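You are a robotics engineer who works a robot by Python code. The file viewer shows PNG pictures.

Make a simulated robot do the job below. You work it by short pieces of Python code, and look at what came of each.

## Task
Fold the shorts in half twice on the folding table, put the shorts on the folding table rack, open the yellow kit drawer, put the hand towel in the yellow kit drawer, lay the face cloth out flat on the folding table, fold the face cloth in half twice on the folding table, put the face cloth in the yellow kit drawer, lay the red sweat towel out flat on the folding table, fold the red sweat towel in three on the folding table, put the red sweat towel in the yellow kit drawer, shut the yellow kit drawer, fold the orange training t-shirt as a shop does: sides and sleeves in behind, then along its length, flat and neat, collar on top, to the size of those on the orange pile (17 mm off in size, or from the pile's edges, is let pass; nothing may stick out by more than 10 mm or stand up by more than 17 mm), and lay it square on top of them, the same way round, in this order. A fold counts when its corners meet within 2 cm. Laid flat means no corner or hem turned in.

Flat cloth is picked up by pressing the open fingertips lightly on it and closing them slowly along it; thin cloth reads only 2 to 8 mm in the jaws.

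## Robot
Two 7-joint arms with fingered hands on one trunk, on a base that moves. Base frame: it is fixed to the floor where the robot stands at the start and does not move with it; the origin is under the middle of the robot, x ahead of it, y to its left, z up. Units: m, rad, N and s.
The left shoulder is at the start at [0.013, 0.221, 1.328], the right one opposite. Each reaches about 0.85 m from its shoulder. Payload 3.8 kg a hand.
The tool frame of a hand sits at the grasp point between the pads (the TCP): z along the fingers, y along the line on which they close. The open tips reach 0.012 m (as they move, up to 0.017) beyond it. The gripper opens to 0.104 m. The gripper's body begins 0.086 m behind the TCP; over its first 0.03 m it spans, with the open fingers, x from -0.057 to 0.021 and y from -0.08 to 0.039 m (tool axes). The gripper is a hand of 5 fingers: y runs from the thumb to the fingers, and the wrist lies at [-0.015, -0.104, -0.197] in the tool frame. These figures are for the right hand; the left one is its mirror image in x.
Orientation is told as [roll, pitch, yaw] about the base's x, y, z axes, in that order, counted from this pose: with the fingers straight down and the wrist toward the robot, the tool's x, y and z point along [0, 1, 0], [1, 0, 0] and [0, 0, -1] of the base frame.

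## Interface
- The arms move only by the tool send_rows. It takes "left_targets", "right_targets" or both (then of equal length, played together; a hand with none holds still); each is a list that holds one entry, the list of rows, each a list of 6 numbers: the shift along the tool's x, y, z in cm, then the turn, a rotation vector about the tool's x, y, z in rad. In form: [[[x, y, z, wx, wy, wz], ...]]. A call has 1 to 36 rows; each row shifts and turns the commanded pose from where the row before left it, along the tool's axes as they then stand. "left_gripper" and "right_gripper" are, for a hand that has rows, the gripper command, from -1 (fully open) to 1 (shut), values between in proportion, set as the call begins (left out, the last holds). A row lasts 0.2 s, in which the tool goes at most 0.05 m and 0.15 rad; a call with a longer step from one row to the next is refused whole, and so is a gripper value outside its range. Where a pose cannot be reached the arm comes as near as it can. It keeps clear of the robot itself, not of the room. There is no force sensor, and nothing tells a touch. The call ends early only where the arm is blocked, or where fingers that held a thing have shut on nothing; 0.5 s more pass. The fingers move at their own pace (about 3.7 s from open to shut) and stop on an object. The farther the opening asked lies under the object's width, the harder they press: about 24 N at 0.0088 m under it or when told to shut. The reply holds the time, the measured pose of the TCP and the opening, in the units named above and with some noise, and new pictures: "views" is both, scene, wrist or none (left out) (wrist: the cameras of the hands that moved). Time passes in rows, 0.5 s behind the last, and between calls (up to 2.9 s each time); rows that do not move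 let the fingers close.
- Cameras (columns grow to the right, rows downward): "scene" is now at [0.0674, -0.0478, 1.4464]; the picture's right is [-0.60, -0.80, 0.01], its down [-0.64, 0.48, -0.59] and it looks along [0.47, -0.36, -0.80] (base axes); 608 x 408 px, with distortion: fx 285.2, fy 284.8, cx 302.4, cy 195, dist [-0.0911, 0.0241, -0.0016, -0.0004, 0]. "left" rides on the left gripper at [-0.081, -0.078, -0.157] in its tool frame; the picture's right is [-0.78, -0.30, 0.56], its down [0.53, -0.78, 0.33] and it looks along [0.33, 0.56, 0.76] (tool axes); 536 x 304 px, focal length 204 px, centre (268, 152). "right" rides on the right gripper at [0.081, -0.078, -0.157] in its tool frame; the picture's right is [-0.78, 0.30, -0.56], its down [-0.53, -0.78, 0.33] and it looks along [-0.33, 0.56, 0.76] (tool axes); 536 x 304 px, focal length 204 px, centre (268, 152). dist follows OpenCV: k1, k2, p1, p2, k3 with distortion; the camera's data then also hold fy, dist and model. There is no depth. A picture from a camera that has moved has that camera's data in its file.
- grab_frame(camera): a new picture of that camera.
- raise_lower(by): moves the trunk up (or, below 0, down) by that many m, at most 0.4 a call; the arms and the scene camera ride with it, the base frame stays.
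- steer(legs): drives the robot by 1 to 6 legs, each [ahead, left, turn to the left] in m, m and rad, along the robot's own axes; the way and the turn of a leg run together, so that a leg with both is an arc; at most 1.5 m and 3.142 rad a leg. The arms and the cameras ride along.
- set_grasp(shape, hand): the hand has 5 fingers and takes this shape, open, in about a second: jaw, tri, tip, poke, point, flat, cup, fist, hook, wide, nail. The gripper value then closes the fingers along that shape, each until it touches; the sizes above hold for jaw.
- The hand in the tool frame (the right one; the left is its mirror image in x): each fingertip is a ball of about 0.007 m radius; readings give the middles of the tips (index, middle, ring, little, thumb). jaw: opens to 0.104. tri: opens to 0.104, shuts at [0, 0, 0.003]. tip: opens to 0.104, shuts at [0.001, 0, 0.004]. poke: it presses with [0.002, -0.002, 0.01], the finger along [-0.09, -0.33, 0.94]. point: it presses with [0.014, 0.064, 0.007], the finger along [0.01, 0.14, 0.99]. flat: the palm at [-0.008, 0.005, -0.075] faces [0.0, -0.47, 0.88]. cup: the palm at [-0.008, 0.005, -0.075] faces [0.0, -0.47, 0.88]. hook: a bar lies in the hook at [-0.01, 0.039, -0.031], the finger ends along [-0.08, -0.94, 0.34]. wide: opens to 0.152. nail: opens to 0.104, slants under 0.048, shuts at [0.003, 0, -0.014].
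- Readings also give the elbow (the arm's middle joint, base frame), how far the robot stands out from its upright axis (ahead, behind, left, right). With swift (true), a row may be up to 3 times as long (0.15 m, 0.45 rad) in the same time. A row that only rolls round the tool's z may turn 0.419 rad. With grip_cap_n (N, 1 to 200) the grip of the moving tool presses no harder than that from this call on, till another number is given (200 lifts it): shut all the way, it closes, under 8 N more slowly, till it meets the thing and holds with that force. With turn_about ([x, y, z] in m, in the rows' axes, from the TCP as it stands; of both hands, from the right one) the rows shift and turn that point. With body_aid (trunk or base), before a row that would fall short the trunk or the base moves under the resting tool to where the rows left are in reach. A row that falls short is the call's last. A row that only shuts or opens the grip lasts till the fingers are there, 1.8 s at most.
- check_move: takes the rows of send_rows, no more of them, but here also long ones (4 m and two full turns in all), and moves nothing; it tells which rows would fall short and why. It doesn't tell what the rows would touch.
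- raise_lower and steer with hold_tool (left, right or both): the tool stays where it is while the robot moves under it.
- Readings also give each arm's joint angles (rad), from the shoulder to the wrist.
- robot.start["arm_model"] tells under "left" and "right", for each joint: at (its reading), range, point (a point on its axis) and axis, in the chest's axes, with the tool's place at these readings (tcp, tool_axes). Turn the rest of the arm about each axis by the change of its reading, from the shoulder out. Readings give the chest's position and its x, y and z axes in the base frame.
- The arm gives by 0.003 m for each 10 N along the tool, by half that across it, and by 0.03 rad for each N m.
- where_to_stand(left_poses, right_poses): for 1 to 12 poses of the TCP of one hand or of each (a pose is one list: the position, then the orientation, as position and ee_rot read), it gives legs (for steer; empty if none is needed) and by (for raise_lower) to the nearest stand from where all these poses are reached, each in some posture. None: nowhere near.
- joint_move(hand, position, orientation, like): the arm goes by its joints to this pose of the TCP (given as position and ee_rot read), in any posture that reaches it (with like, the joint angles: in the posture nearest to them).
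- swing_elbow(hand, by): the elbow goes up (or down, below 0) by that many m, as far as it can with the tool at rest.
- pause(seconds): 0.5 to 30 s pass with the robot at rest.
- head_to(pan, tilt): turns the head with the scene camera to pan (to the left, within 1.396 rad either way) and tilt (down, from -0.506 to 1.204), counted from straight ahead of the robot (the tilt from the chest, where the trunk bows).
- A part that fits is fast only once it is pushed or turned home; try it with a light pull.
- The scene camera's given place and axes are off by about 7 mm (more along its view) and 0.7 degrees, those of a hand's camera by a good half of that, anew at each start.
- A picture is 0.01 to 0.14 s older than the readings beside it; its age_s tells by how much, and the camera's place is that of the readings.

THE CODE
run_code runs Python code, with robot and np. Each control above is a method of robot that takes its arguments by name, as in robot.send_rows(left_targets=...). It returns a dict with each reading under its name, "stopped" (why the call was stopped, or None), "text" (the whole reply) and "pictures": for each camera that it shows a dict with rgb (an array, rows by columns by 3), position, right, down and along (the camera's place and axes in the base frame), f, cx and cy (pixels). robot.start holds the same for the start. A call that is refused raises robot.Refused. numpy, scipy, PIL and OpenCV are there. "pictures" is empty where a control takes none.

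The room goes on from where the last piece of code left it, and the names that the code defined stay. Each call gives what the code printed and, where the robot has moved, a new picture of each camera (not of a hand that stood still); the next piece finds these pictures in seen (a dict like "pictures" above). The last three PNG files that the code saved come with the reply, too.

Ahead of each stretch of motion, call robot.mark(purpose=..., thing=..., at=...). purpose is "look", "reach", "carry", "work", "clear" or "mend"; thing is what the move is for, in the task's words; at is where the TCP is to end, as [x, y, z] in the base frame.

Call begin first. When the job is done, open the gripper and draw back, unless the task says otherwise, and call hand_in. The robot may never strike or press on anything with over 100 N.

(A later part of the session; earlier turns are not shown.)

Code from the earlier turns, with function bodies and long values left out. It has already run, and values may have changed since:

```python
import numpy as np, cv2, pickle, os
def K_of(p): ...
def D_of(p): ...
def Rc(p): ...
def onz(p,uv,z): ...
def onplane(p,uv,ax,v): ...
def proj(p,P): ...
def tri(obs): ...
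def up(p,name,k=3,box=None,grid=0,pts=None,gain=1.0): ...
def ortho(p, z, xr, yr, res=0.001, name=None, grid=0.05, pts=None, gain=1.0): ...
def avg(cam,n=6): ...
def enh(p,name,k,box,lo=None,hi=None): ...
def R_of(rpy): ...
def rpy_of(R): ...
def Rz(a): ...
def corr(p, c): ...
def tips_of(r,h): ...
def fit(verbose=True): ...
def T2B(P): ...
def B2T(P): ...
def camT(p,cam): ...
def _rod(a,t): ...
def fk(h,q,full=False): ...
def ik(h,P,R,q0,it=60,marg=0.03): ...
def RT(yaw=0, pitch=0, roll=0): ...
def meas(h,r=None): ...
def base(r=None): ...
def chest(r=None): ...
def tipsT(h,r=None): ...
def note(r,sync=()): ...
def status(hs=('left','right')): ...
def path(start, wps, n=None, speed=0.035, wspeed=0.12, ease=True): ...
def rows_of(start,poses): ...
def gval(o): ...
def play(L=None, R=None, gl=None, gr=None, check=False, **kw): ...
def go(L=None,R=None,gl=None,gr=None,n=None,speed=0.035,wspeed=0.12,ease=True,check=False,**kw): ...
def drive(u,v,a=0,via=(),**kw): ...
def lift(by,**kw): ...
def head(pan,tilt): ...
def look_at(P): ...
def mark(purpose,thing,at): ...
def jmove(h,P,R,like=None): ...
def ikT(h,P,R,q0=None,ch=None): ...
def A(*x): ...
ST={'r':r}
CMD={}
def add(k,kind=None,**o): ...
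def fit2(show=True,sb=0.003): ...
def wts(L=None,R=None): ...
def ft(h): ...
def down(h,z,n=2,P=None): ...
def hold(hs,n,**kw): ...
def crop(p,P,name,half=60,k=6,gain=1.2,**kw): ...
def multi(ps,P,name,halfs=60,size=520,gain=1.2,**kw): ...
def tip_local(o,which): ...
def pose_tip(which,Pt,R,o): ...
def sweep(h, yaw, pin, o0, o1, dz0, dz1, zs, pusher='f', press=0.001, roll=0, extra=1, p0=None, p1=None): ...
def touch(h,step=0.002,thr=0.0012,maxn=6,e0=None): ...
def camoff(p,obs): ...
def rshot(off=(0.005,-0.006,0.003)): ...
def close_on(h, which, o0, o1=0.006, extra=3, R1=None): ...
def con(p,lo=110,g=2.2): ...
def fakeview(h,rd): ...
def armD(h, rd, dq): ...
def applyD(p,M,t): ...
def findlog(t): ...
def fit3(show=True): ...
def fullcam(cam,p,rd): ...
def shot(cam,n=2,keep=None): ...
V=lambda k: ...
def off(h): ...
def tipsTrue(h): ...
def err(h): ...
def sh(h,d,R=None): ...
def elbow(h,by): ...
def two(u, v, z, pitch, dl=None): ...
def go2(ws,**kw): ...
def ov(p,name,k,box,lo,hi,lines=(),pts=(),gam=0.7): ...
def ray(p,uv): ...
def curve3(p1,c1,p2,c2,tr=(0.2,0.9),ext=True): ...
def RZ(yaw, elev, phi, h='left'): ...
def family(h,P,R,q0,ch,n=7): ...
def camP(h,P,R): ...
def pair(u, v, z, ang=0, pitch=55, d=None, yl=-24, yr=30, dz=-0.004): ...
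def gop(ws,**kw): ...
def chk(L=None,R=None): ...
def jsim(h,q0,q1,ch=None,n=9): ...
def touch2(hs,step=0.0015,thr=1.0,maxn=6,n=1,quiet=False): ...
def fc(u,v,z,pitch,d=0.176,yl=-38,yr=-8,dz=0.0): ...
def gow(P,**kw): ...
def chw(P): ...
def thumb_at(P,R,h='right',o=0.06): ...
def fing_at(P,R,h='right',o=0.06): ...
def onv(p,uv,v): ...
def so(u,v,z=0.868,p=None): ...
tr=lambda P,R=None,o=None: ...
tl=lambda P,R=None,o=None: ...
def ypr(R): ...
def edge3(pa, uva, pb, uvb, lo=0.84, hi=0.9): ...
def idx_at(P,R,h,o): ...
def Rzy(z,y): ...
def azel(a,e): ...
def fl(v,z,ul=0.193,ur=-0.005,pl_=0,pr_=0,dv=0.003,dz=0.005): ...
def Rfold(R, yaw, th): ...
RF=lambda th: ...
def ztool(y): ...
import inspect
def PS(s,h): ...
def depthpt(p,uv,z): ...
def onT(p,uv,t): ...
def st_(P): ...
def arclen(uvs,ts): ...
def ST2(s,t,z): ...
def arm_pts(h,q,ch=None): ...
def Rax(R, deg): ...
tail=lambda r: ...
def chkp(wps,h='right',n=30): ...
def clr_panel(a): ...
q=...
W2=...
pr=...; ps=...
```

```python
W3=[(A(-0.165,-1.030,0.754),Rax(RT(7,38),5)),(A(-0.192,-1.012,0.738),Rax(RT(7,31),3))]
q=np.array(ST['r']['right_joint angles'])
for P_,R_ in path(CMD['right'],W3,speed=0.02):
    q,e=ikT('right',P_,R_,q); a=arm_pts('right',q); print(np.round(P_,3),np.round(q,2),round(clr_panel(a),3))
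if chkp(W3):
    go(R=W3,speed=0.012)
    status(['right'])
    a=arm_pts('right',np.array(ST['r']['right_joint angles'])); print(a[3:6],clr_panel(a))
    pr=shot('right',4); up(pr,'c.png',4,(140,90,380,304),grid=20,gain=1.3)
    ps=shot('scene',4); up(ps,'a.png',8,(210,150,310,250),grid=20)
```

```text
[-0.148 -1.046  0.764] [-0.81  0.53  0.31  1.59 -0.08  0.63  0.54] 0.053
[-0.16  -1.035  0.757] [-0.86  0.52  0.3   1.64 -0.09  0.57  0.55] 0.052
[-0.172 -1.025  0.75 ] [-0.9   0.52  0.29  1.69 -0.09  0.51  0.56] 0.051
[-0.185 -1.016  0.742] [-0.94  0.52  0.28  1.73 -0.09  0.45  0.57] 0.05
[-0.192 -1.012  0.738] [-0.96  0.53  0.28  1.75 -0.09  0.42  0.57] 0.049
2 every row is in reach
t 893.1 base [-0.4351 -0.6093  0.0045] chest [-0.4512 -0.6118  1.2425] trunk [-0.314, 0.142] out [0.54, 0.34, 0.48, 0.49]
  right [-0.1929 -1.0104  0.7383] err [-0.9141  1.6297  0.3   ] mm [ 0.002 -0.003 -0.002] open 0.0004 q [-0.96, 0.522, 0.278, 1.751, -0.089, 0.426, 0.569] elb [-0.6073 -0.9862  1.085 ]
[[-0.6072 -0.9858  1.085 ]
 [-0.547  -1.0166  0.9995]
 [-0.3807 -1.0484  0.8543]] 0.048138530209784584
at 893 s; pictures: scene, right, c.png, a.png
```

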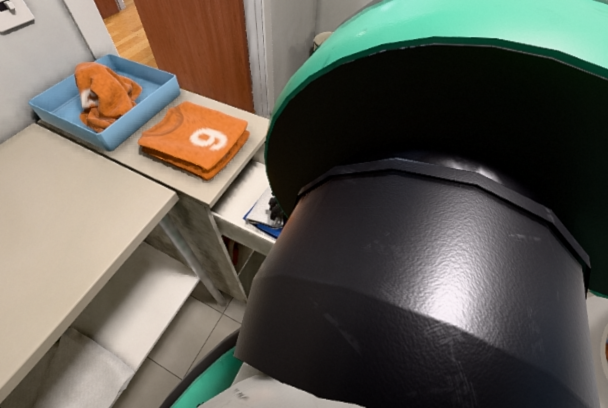

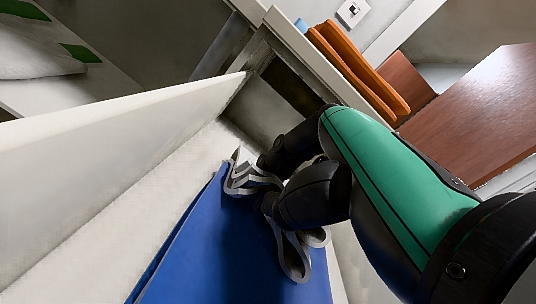

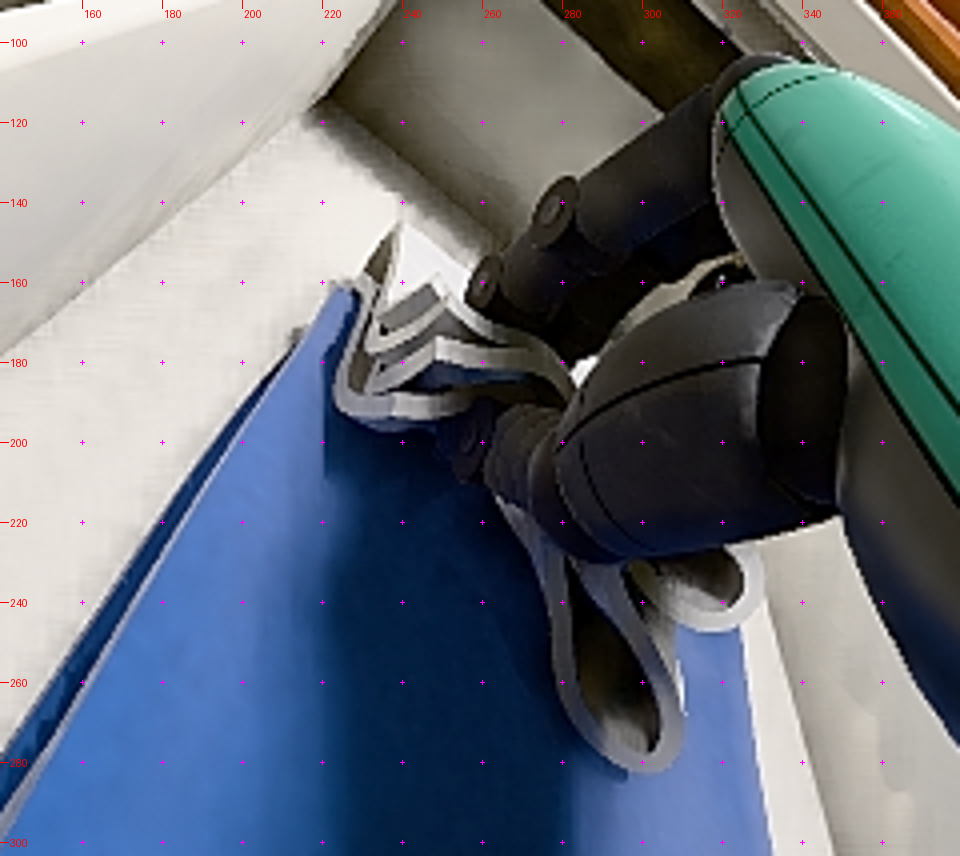

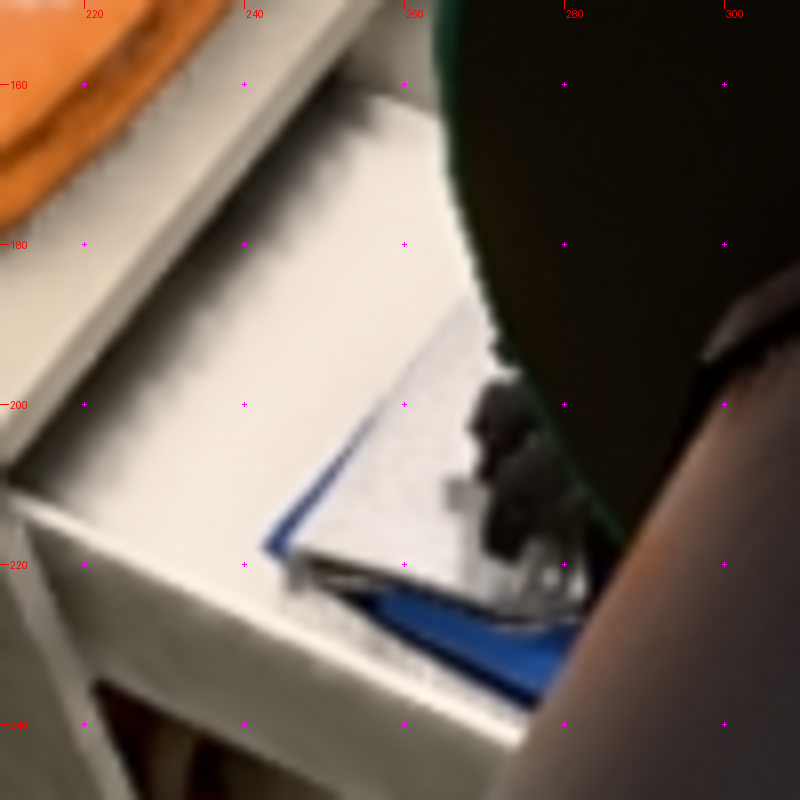

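```python
print('low tube',onz(pr,(300,280),0.718),'upper',onz(pr,(328,240),0.74))
Rn=CMD['right'][1]
T0=tipsTrue('right')[4]; print(T0)
d0=CMD['right'][0]-thumb_at(T0,Rn,'right',0.0)[0]
rows=[]; os_=[0.003,0.008,0.014,0.02,0.026,0.032,0.038,0.043,0.045]
for k,o_ in enumerate(os_):
    fr=(k+1)/len(os_); R_=Rax(RT(7,31),3*(1-fr))
    Pk,_=thumb_at(T0+A(0,0,-0.005*fr),R_,'right',o_); rows.append((Pk+d0*(1-fr),R_))
rows+=path(rows[-1],[thumb_at(T0+A(-0.022,-0.003,-0.005),RT(7,29),'right',0.045),thumb_at(T0+A(-0.043,-0.005,0.004),RT(7,26),'right',0.045),thumb_at(T0+A(-0.052,-0.012,0.05),RT(6,24),'right',0.045)],speed=0.011)
q=np.array(ST['r']['right_joint angles']); cl=[]
for P_,R_ in rows:
    q,e=ikT('right',P_,R_,q); cl.append(round(clr_panel(arm_pts('right',q)),3))
print(cl)
if min(cl)>0.038:
    mark('clear','face cloth',rows[-1][0])
    play(R=rows,gr=gval(0.045))
    status(['right'])
    pr=shot('right',4); up(pr,'c.png',4,(110,90,350,304),grid=20,gain=1.2)
    ps=shot('scene',4); up(ps,'a.png',8,(210,150,310,250),grid=20)
```

```text
low tube [-0.233 -1.072  0.718] upper [-0.1942 -1.0912  0.74  ]
[-0.1967 -1.0093  0.7317]
[np.float64(0.049), np.float64(0.051), np.float64(0.052), np.float64(0.054), np.float64(0.056), np.float64(0.058), np.float64(0.06), np.float64(0.061), np.float64(0.061), np.float64(0.061), np.float64(0.059), np.float64(0.056), np.float64(0.056), np.float64(0.058), np.float64(0.063), np.float64(0.069), np.float64(0.078), np.float64(0.09), np.float64(0.099), np.float64(0.102)]
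t 897.6 base [-0.4351 -0.6093  0.0045] chest [-0.4517 -0.6116  1.2433] trunk [-0.314, 0.142] out [0.54, 0.34, 0.48, 0.49]
  right [-0.2269 -1.0192  0.7952] err [-1.3796  1.3448 -0.2783] mm [-0.001 -0.01  -0.002] open 0.0466 q [-1.161, 0.384, 0.515, 2.026, -0.731, 0.346, 1.276] elb [-0.651  -0.9563  1.125 ]
at 898 s; pictures: scene, right, c.png, a.png
```

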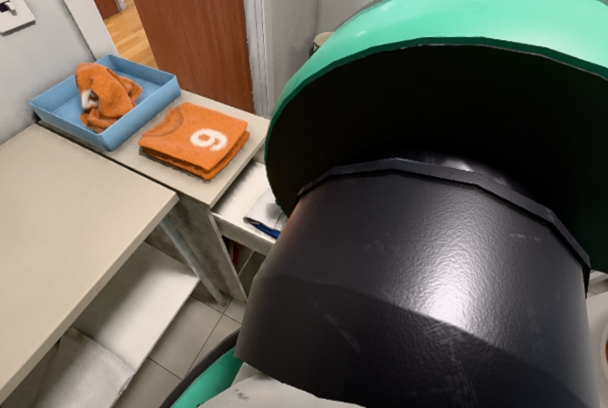

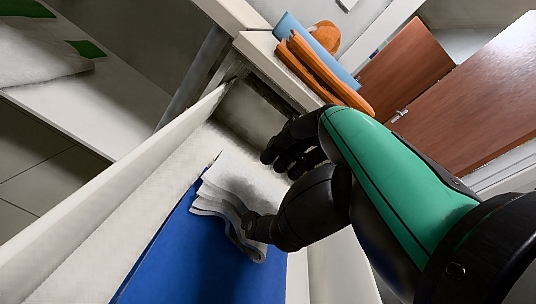

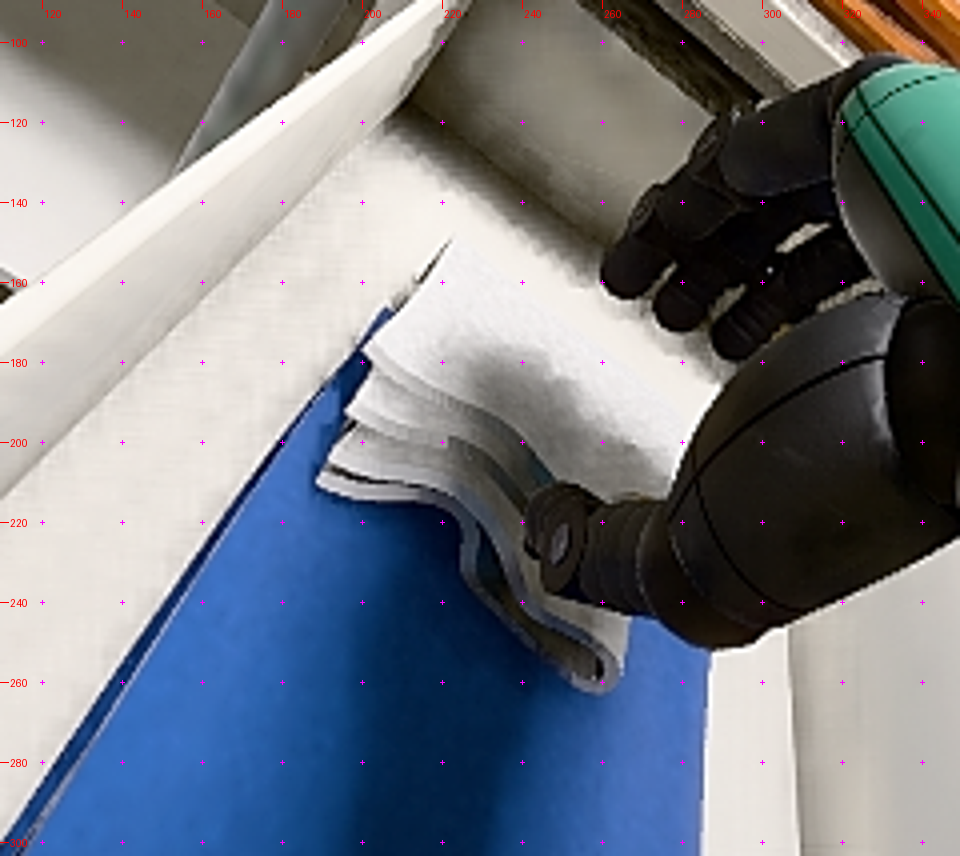

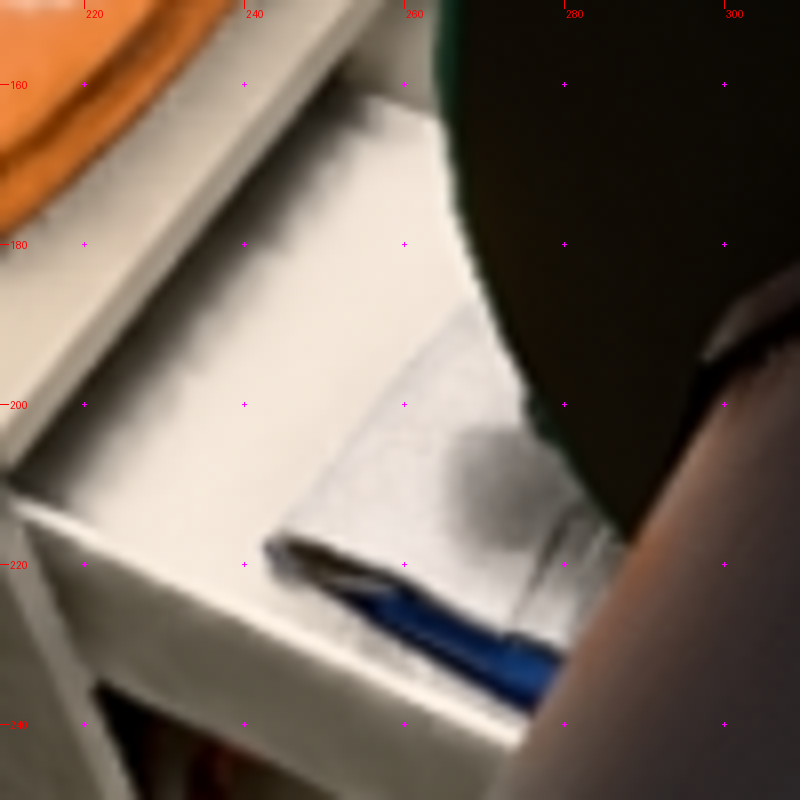

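```python
pr=shot('right',8,keep='fc_drawer'); ps=shot('scene',8,keep='fc_drawerS')
up(pr,'c.png',14,(180,150,250,225),grid=5,gain=1.0)
up(ps,'a.png',16,(240,195,295,245),grid=5)
for nm,uv,zs in (('top',(200,176.5),(0.73,0.735,0.74)),('second',(196,192),(0.724,0.729,0.734)),('third',(192,205.5),(0.718,0.723)),('bottom',(189,210),(0.713,0.718))):
    print(nm,[(np.round(onz(pr,uv,z),4),np.round(proj(ps,onz(pr,uv,z)),1)) for z in zs])
```

```text
top [(array([-0.1885, -0.9724,  0.73  ]), array([271.2, 228.8])), (array([-0.1936, -0.972 ,  0.735 ]), array([272.8, 228.8])), (array([-0.1987, -0.9715,  0.74  ]), array([274.5, 228.8]))]
second [(array([-0.2048, -0.9783,  0.724 ]), array([278.1, 230.7])), (array([-0.2093, -0.9777,  0.729 ]), array([279.5, 230.7])), (array([-0.2137, -0.9772,  0.734 ]), array([281. , 230.6]))]
third [(array([-0.2173, -0.9828,  0.718 ]), array([283.4, 232.4])), (array([-0.2213, -0.9821,  0.723 ]), array([284.6, 232.3]))]
bottom [(array([-0.22  , -0.9832,  0.713 ]), array([284.4, 233.6])), (array([-0.2238, -0.9825,  0.718 ]), array([285.6, 233.5]))]
at 898 s; pictures: c.png, a.png
```

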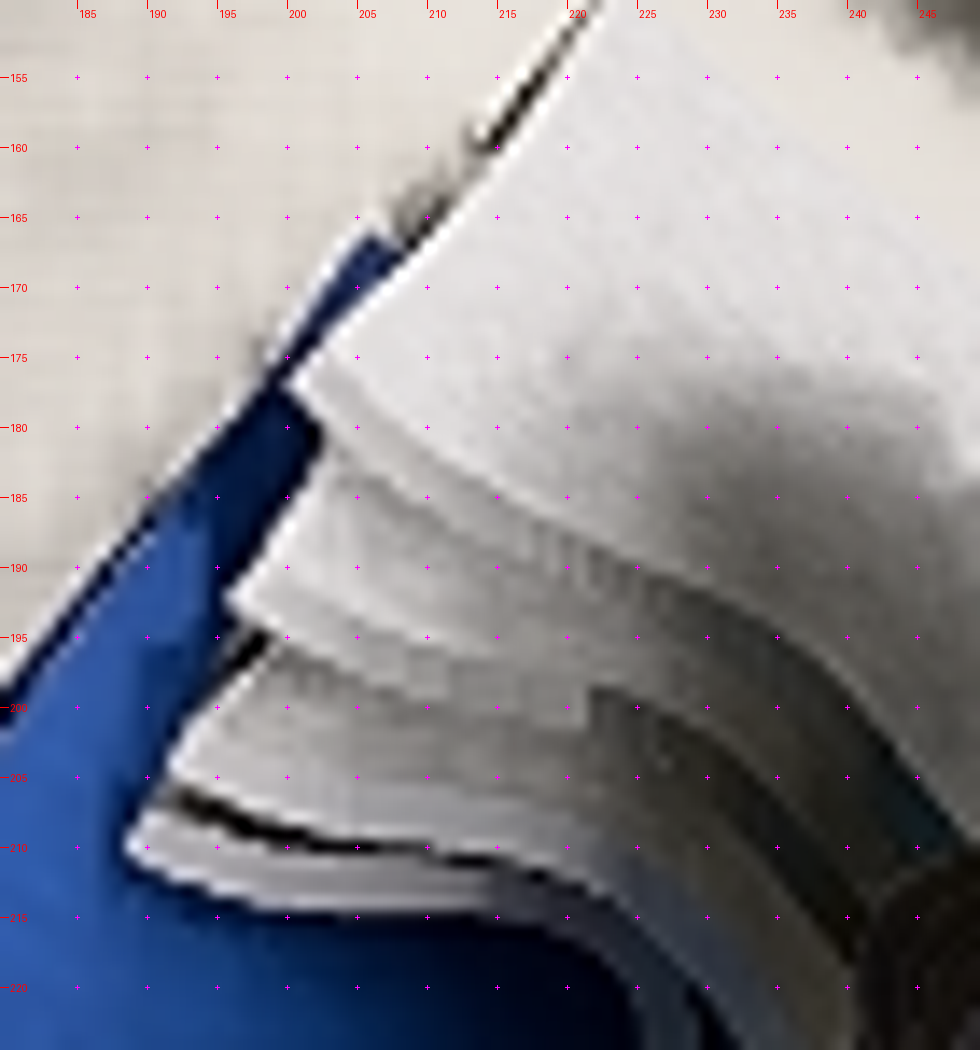

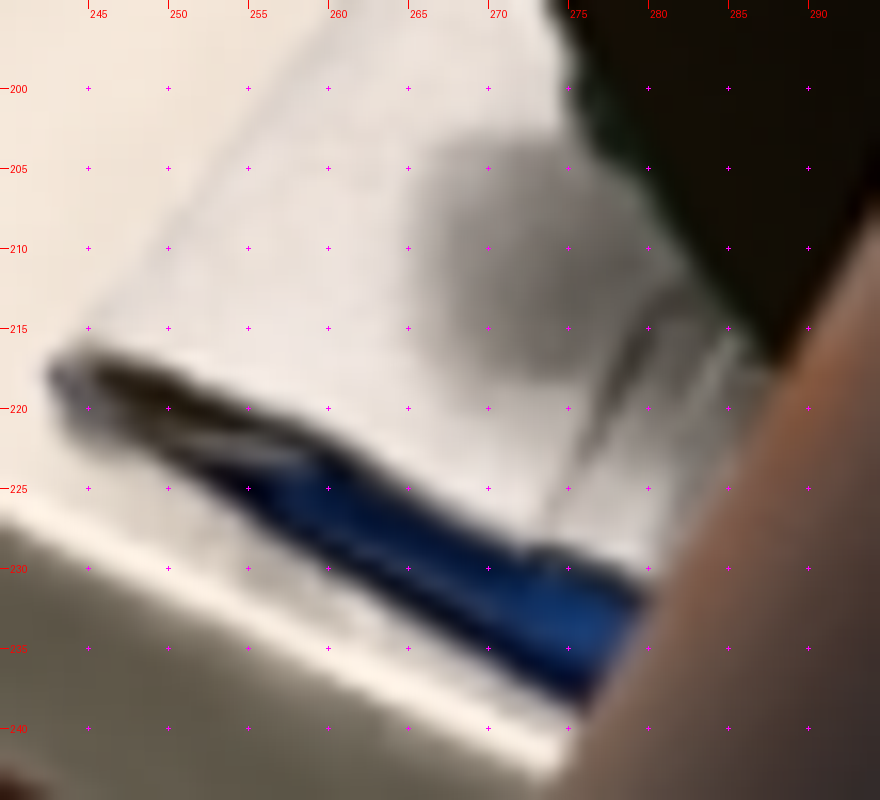

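```python
pr0=pr
p1=thumb_at(A(-0.243,-1.012,0.742),RT(12,29),'right',0.045)
q=np.array(ST['r']['right_joint angles']); q,e=ikT('right',*p1,q); print(p1[0],clr_panel(arm_pts('right',q)))
mark('mend','face cloth',p1[0])
go(R=[p1],speed=0.015)
status(['right']); print(tipsTrue('right'))
pr=shot('right',8,keep='fc_drawer2')
up(pr,'c.png',8,(180,130,310,270),grid=10,gain=1.2)
up(pr0,'a.png',8,(170,140,300,280),grid=10,gain=1.0)
```

```text
[-0.2213 -1.0089  0.7585] 0.054535445449545424
t 898.8 base [-0.4351 -0.6093  0.0045] chest [-0.4513 -0.6117  1.2424] trunk [-0.314, 0.142] out [0.54, 0.34, 0.48, 0.5]
  right [-0.2225 -1.0072  0.7588] err [-1.1635  1.6608  0.3078] mm [-0.001 -0.009 -0.002] open 0.0466 q [-0.983, 0.304, 0.48, 1.827, -0.75, 0.581, 1.127] elb [-0.6337 -0.9338  1.0782]
[[-0.1923 -0.9928  0.7706]
 [-0.1884 -1.0098  0.7704]
 [-0.1885 -1.0261  0.7744]
 [-0.1886 -1.0428  0.7853]
 [-0.2428 -1.0102  0.7419]]
at 899 s; pictures: scene, right, c.png, a.png
```

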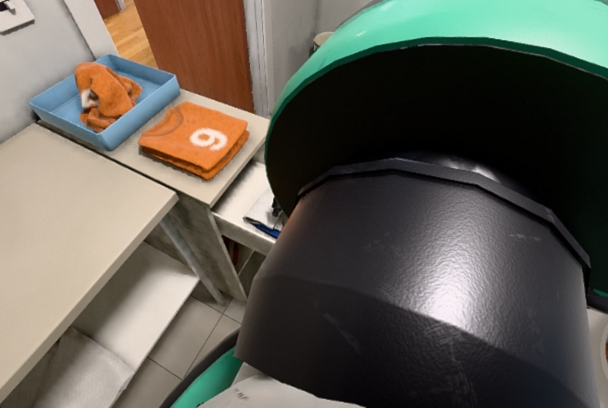

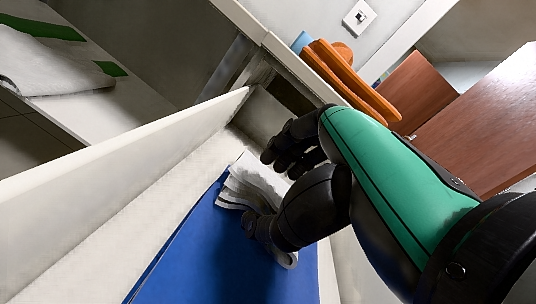

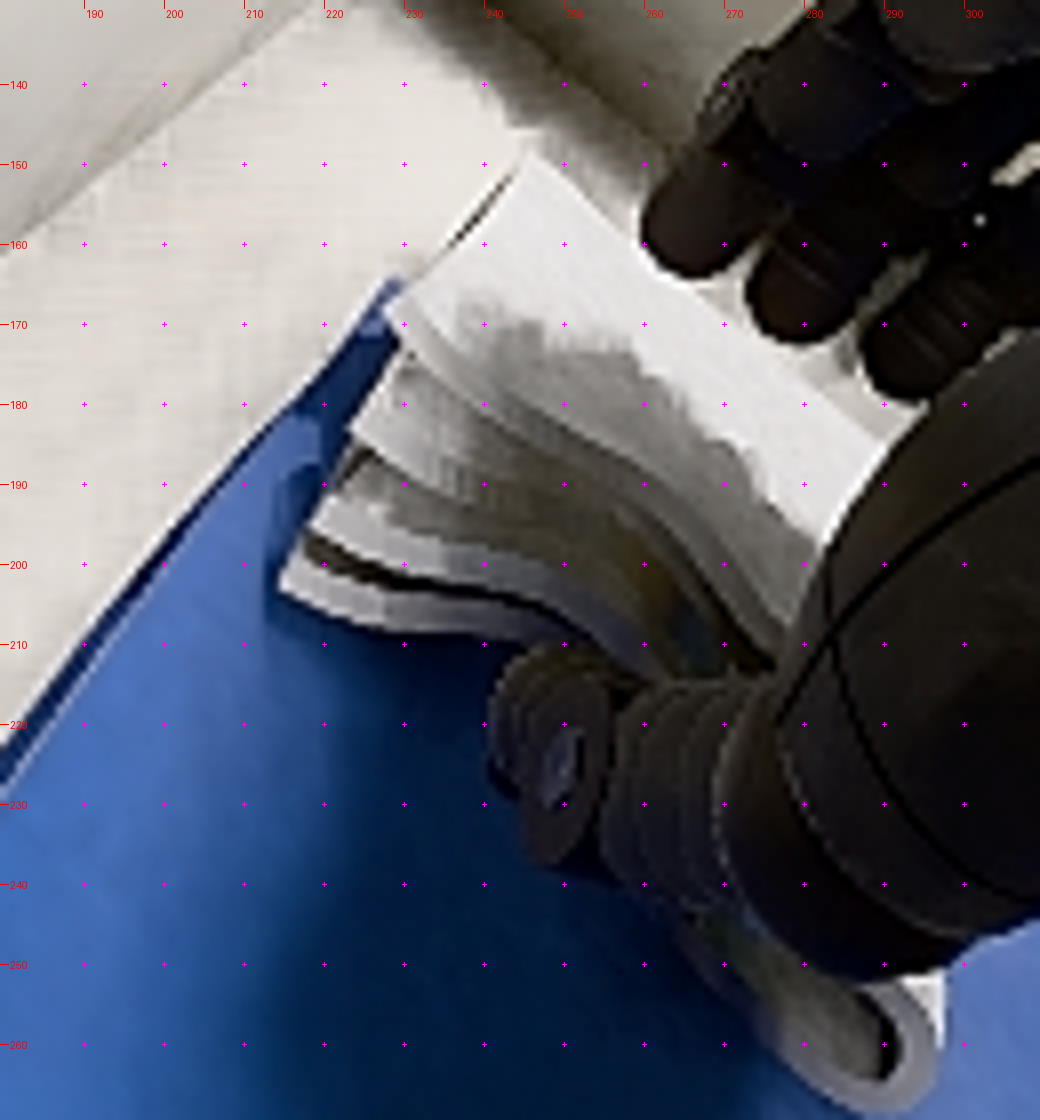

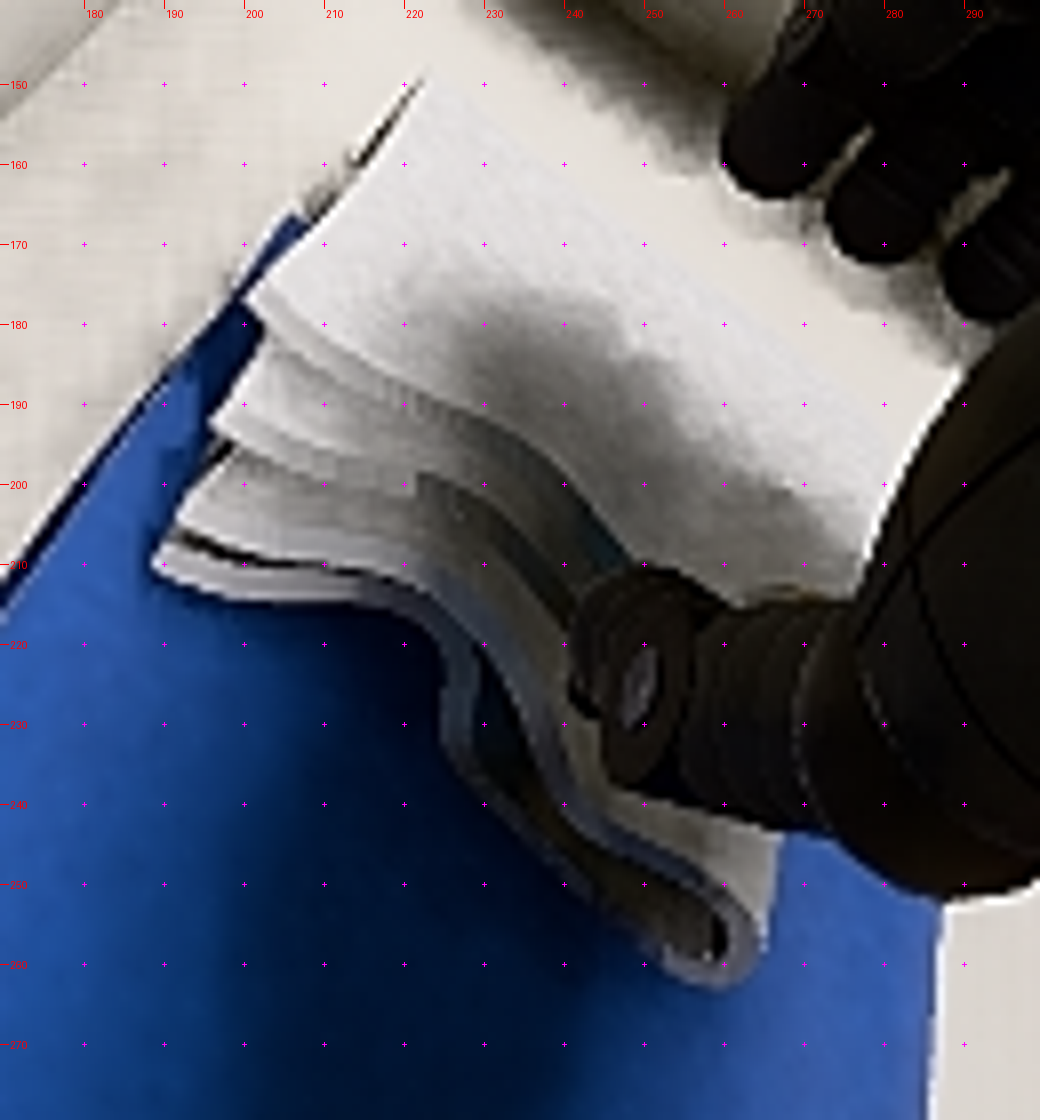

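```python
print(pr0['position'],pr['position'])
for nm,a,b in (('top',(200,176.5),(227.3,168.3)),('second',(195.7,192.3),(222.6,183.3)),('third',(191,205),(217.6,195.7)),('bottom',(188.5,209.8),(214.2,202.3)),('low tube',(263,258),(296,261))):
    print(nm,tri([(pr0,a),(pr,b)]))
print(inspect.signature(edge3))
topA=[(202,175),(210,182),(222,188.5),(232,193),(239,198),(245,206),(249,211)]
topB=[(228,166),(236,173),(245,179.5),(256,185),(263,190),(270,198),(276,206),(279,210)]
secA=[(197,190),(205,194),(215,197),(222,198.5),(229,202),(235,209),(240,216)]
secB=[(224,181),(232,187),(240,191),(248,193.5),(254,196),(259,201),(263,208),(267,214)]
thA=[(193,202.5),(202,206),(213,208),(222,210.5),(229,216),(234,224),(238,234)]
thB=[(219,193),(228,197),(238,199),(247,201),(253,204.5),(258,210),(261,214)]
for nm,a,b in (('top',topA[1:-1],topB),('second',secA[1:-1],secB),('third',thA[1:-2],thB)):
    print(nm); print(edge3(pr0,a,pr,b,0.70,0.78))
```

```text
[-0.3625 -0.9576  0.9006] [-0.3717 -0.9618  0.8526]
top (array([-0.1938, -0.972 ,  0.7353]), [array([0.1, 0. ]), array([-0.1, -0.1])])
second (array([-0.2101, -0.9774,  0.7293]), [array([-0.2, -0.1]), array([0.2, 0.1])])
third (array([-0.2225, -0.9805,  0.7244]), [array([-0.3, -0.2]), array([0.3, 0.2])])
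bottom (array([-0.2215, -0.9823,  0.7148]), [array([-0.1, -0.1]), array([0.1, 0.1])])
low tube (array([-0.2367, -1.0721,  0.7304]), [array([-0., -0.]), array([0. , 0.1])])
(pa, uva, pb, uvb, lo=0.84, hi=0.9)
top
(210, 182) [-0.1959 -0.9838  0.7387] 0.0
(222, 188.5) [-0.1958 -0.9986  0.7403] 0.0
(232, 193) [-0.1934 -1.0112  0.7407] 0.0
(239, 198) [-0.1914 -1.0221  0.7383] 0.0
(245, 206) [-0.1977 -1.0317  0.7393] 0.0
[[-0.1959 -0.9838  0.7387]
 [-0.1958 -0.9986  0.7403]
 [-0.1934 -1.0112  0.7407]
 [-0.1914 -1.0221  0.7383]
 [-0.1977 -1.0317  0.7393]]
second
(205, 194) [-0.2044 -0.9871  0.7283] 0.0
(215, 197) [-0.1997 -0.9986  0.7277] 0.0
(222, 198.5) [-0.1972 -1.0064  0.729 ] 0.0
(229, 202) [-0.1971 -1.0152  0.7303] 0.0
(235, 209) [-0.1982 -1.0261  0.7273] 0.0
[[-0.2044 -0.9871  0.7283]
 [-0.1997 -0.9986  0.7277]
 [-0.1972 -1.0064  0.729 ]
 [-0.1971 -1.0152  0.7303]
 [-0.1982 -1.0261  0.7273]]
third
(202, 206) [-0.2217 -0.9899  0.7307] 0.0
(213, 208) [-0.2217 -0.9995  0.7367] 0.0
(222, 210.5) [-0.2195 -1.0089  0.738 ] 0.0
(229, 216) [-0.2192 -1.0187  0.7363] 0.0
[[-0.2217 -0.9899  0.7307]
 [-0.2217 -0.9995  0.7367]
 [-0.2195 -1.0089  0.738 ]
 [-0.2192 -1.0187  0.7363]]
at 899 s; pictures: none, as the robot has not moved
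```

```python
for z in (0.733,0.737,0.741): print(z,'2nd B',onz(pr,(250,194),z),'2nd A',onz(pr0,(224,199),z),'3rd B',onz(pr,(247,201),z),'3rd A',onz(pr0,(222,210.5),z))
Rm=RT(12,32)
wps=[thumb_at(A(-0.229,-1.0115,0.748),RT(12,31),'right',0.045),thumb_at(A(-0.2205,-1.0115,0.743),Rm,'right',0.045),thumb_at(A(-0.217,-1.0115,0.7325),Rm,'right',0.045)]
q=np.array(ST['r']['right_joint angles']); print([round(clr_panel(arm_pts('right',ikT('right',*w,q)[0])),3) for w in wps])
mark('mend','face cloth',wps[-1][0])
go(R=wps,speed=0.005)
print(err('right'),tipsTrue('right'))
pr=shot('right',8)
up(pr,'c.png',8,(190,140,320,280),grid=10,gain=1.5)
```

```text
0.733 2nd B [-0.2018 -1.006   0.733 ] 2nd A [-0.2    -1.0076  0.733 ] 3rd B [-0.2138 -1.0057  0.733 ] 3rd A [-0.2151 -1.0104  0.733 ]
0.737 2nd B [-0.2075 -1.0046  0.737 ] 2nd A [-0.2039 -1.0064  0.737 ] 3rd B [-0.2191 -1.0043  0.737 ] 3rd A [-0.2186 -1.0092  0.737 ]
0.741 2nd B [-0.2132 -1.0031  0.741 ] 2nd A [-0.2078 -1.0052  0.741 ] 3rd B [-0.2244 -1.0028  0.741 ] 3rd A [-0.2221 -1.0079  0.741 ]
[np.float64(0.059), np.float64(0.056), np.float64(0.05)]
[-1.3  1.7  0.3] [[-0.1681 -0.9926  0.7637]
 [-0.1641 -1.0096  0.7635]
 [-0.1644 -1.026   0.7672]
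 [-0.165  -1.0428  0.7779]
 [-0.2185 -1.0104  0.7321]]
at 901 s; pictures: scene, right, c.png
```

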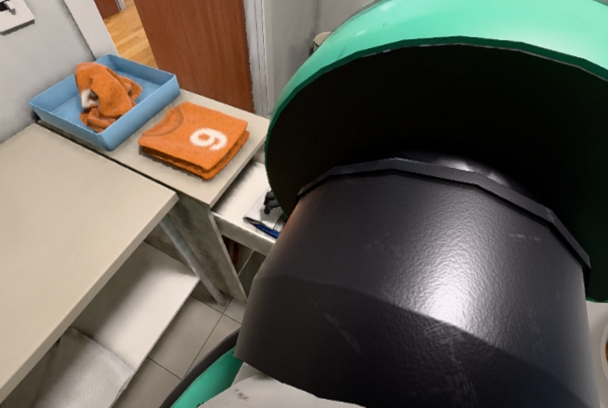

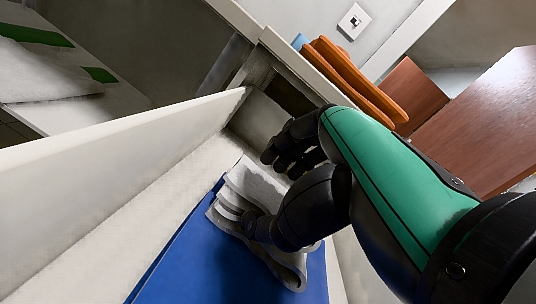

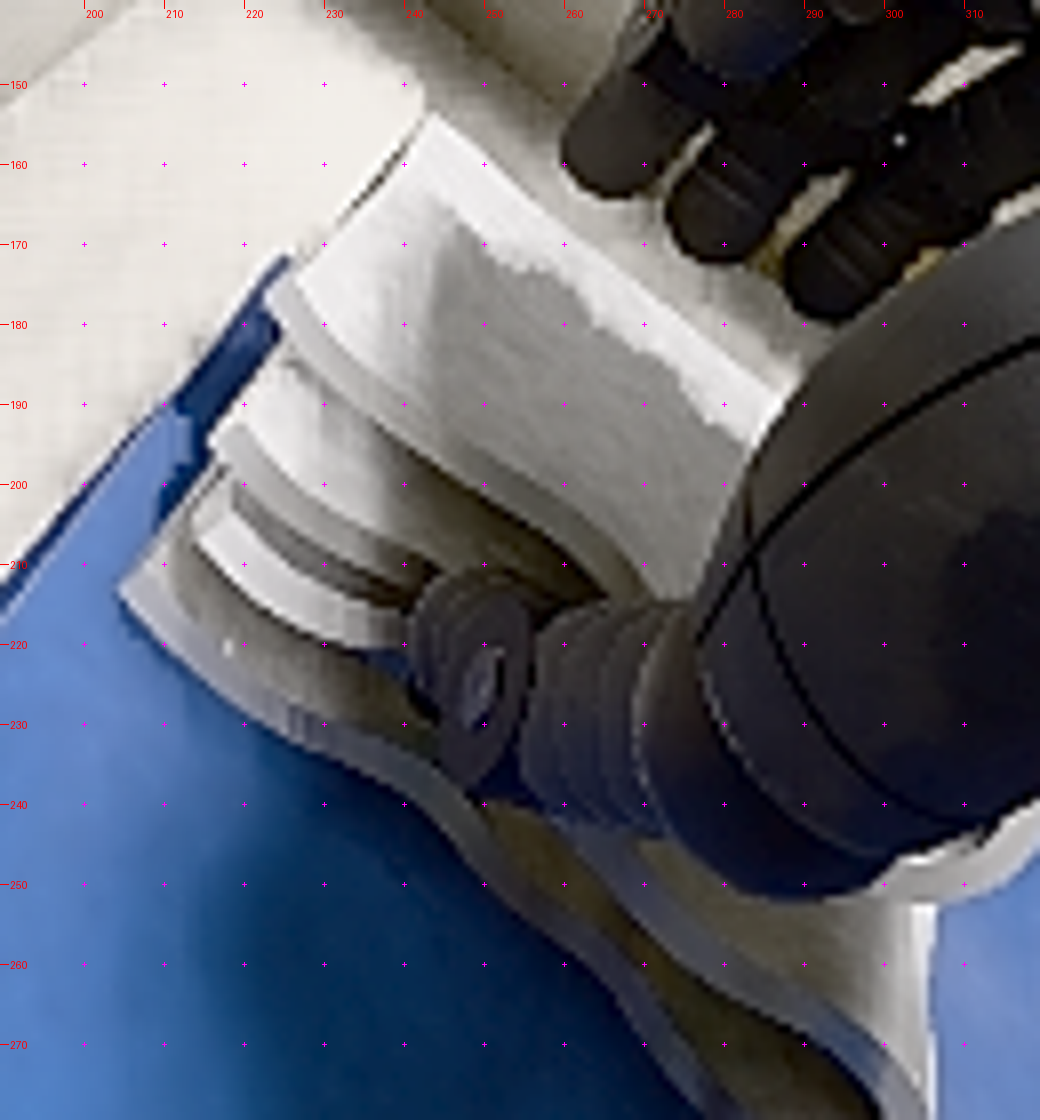

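```python
pr2=pr
for nm,uv,z in (('top',(222.5,176.5),0.7353),('second',(215.5,194.5),0.7293),('third',(212.5,204.5),0.7235),('bottom',(204.3,213),0.7148),('fold',(243.5,153.5),0.728)):
    print(nm,onz(pr,uv,z))
print('fold before',tri([(pr0,(222.3,149)),(V('fc_drawer2'),(245,148.5))]))
print('thumb px',proj(pr,tipsTrue('right')[4]))
print('third near thumb',[onz(pr,(238,218.5),z) for z in (0.72,0.725,0.73)],'second',[onz(pr,(239,212),z) for z in (0.726,0.731,0.736)],'top',[onz(pr,(255,203),z) for z in (0.735,0.74,0.745)])
up(pr,'c.png',14,(205,180,275,250),grid=5,gain=2.0)
```

```text
top [-0.1953 -0.9718  0.7353]
second [-0.2131 -0.9758  0.7293]
third [-0.218  -0.9788  0.7235]
bottom [-0.2214 -0.978   0.7148]
fold [-0.115  -0.9781  0.728 ]
fold before (array([-0.1154, -0.9776,  0.7269]), [array([-0.2, -0.1]), array([0.2, 0.1])])
thumb px [249.3829 221.1433]
third near thumb [array([-0.2095, -1.0047,  0.72  ]), array([-0.2155, -1.0029,  0.725 ]), array([-0.2214, -1.0012,  0.73  ])] second [array([-0.2093, -1.0014,  0.726 ]), array([-0.2156, -0.9996,  0.731 ]), array([-0.2219, -0.9979,  0.736 ])] top [array([-0.1975, -1.0094,  0.735 ]), array([-0.205 , -1.0071,  0.74  ]), array([-0.2124, -1.0049,  0.745 ])]
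at 901 s; pictures: c.png
```

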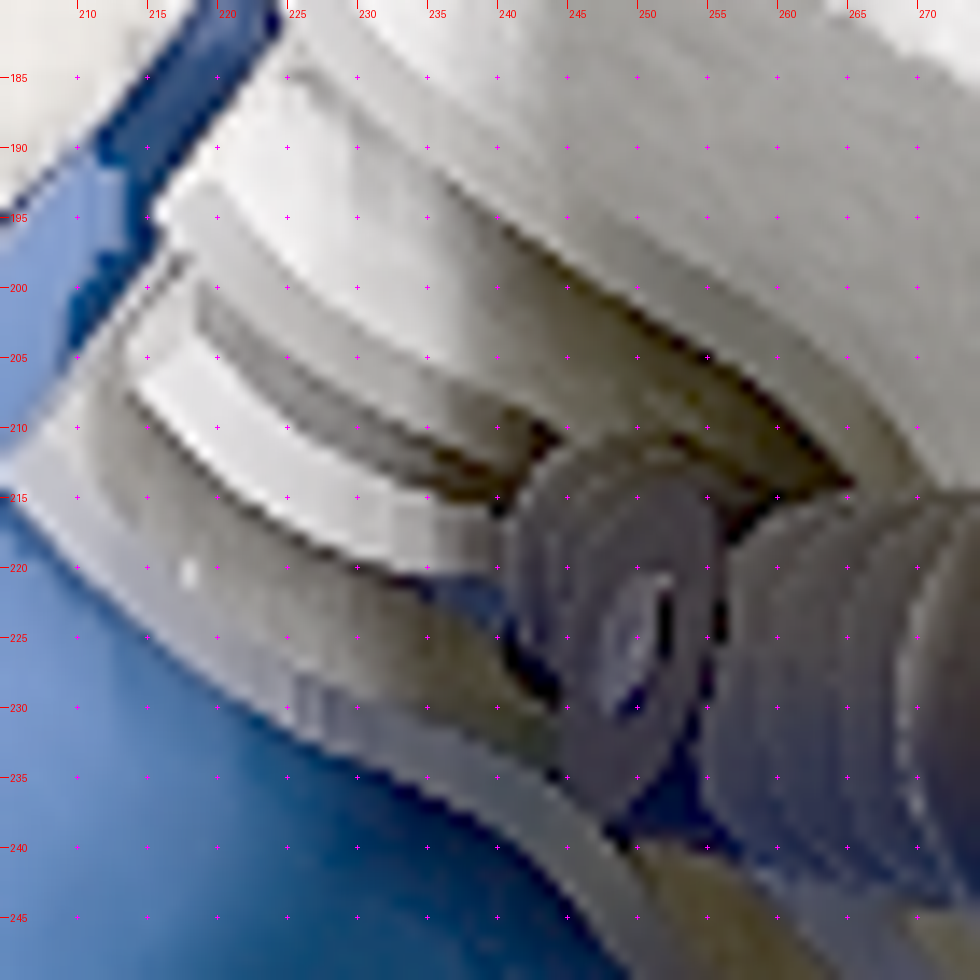

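```python
wps=[thumb_at(A(-0.2225,-1.009,0.741),Rm,'right',0.045),thumb_at(A(-0.220,-1.004,0.752),Rm,'right',0.045),thumb_at(A(-0.2075,-1.000,0.753),RT(12,33),'right',0.045)]
mark('mend','face cloth',wps[-1][0])
go(R=wps,speed=0.006)
print(err('right'),tipsTrue('right'))
pr=shot('right',8,keep='fc3')
up(pr,'c.png',10,(205,160,305,260),grid=10,gain=1.5)
print('thumb px',proj(pr,tipsTrue('right')[4]))
```

```text
[-1.8  1.   0.5] [[-0.16   -0.9819  0.7852]
 [-0.1561 -0.9989  0.7851]
 [-0.1565 -1.0153  0.7888]
 [-0.1573 -1.0321  0.7995]
 [-0.209  -0.9992  0.7539]]
thumb px [250.0185 219.6835]
at 903 s; pictures: scene, right, c.png
```

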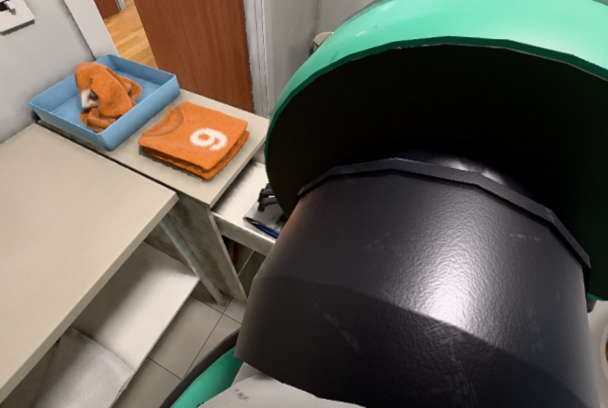

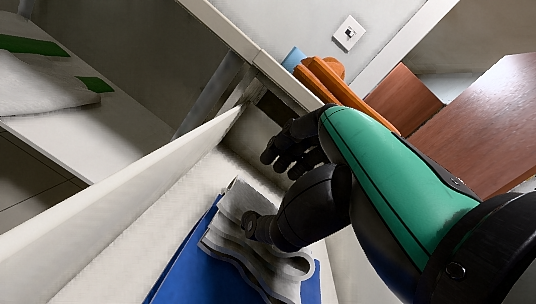

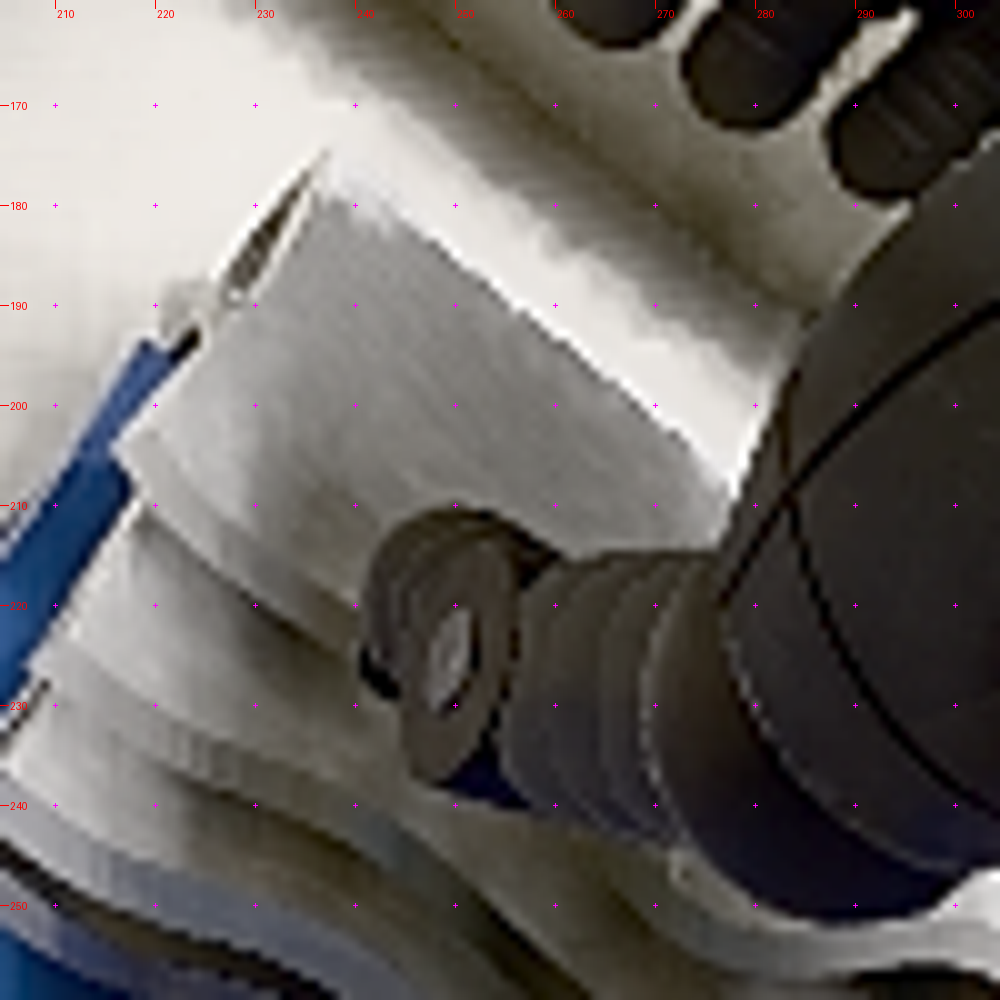

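```python
up(pr,'c.png',7,(185,165,335,304),grid=10,gain=1.4)
for nm,uv,zs in (('top corner',(215.5,204),(0.7353,)),('second corner',(206.5,226.5),(0.7293,)),('top edge',(238,222),(0.735,0.738,0.741)),('top edge',(228,214.5),(0.735,0.738)),('second edge',(228,237),(0.729,0.732,0.735)),('second edge',(240,241.5),(0.73,0.733,0.736))):
    print(nm,[onz(pr,uv,z) for z in zs])
```

```text
top corner [array([-0.1952, -0.9713,  0.7353])]
second corner [array([-0.2161, -0.9751,  0.7293])]
top edge [array([-0.1968, -0.9971,  0.735 ]), array([-0.2004, -0.996 ,  0.738 ]), array([-0.2041, -0.9949,  0.741 ])]
top edge [array([-0.1964, -0.9858,  0.735 ]), array([-0.2001, -0.9849,  0.738 ])]
second edge [array([-0.2118, -0.9954,  0.729 ]), array([-0.2149, -0.9944,  0.732 ]), array([-0.218 , -0.9934,  0.735 ])]
second edge [array([-0.2092, -1.0067,  0.73  ]), array([-0.2124, -1.0054,  0.733 ]), array([-0.2156, -1.0041,  0.736 ])]
at 903 s; pictures: c.png
```

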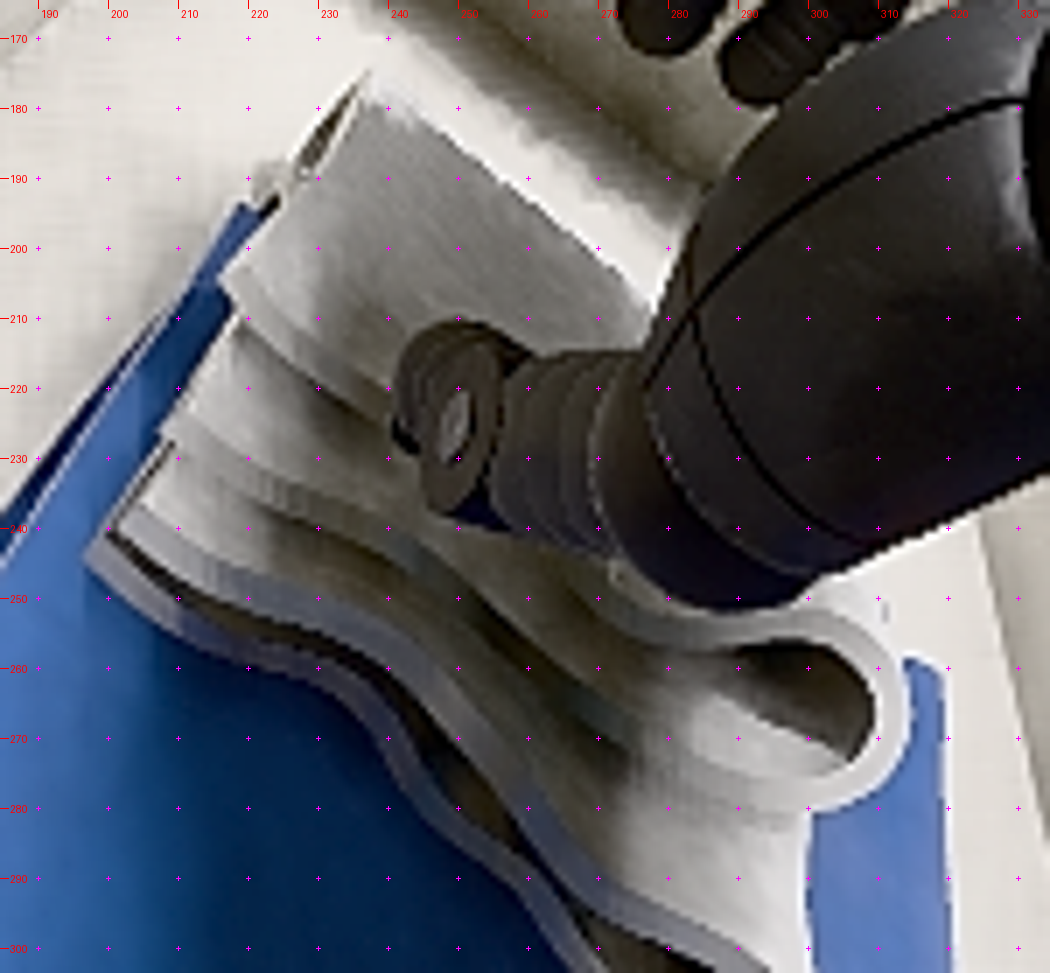

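```python
R33=RT(12,33)
wps=[thumb_at(A(-0.2075,-1.001,0.7375),R33,'right',0.045),thumb_at(A(-0.2045,-1.001,0.7360),R33,'right',0.045),thumb_at(A(-0.1985,-1.001,0.7365),R33,'right',0.045)]
mark('mend','face cloth',wps[-1][0])
go(R=wps,speed=0.004)
print(err('right'),tipsTrue('right'))
pr=shot('right',8)
up(pr,'c.png',7,(185,150,335,290),grid=10,gain=1.5)
```

```text
[-1.6  1.4  0.7] [[-0.1505 -0.9825  0.7689]
 [-0.1466 -0.9995  0.7688]
 [-0.147  -1.0158  0.7725]
 [-0.1478 -1.0327  0.7832]
 [-0.1997 -0.9992  0.7358]]
at 905 s; pictures: scene, right, c.png
```

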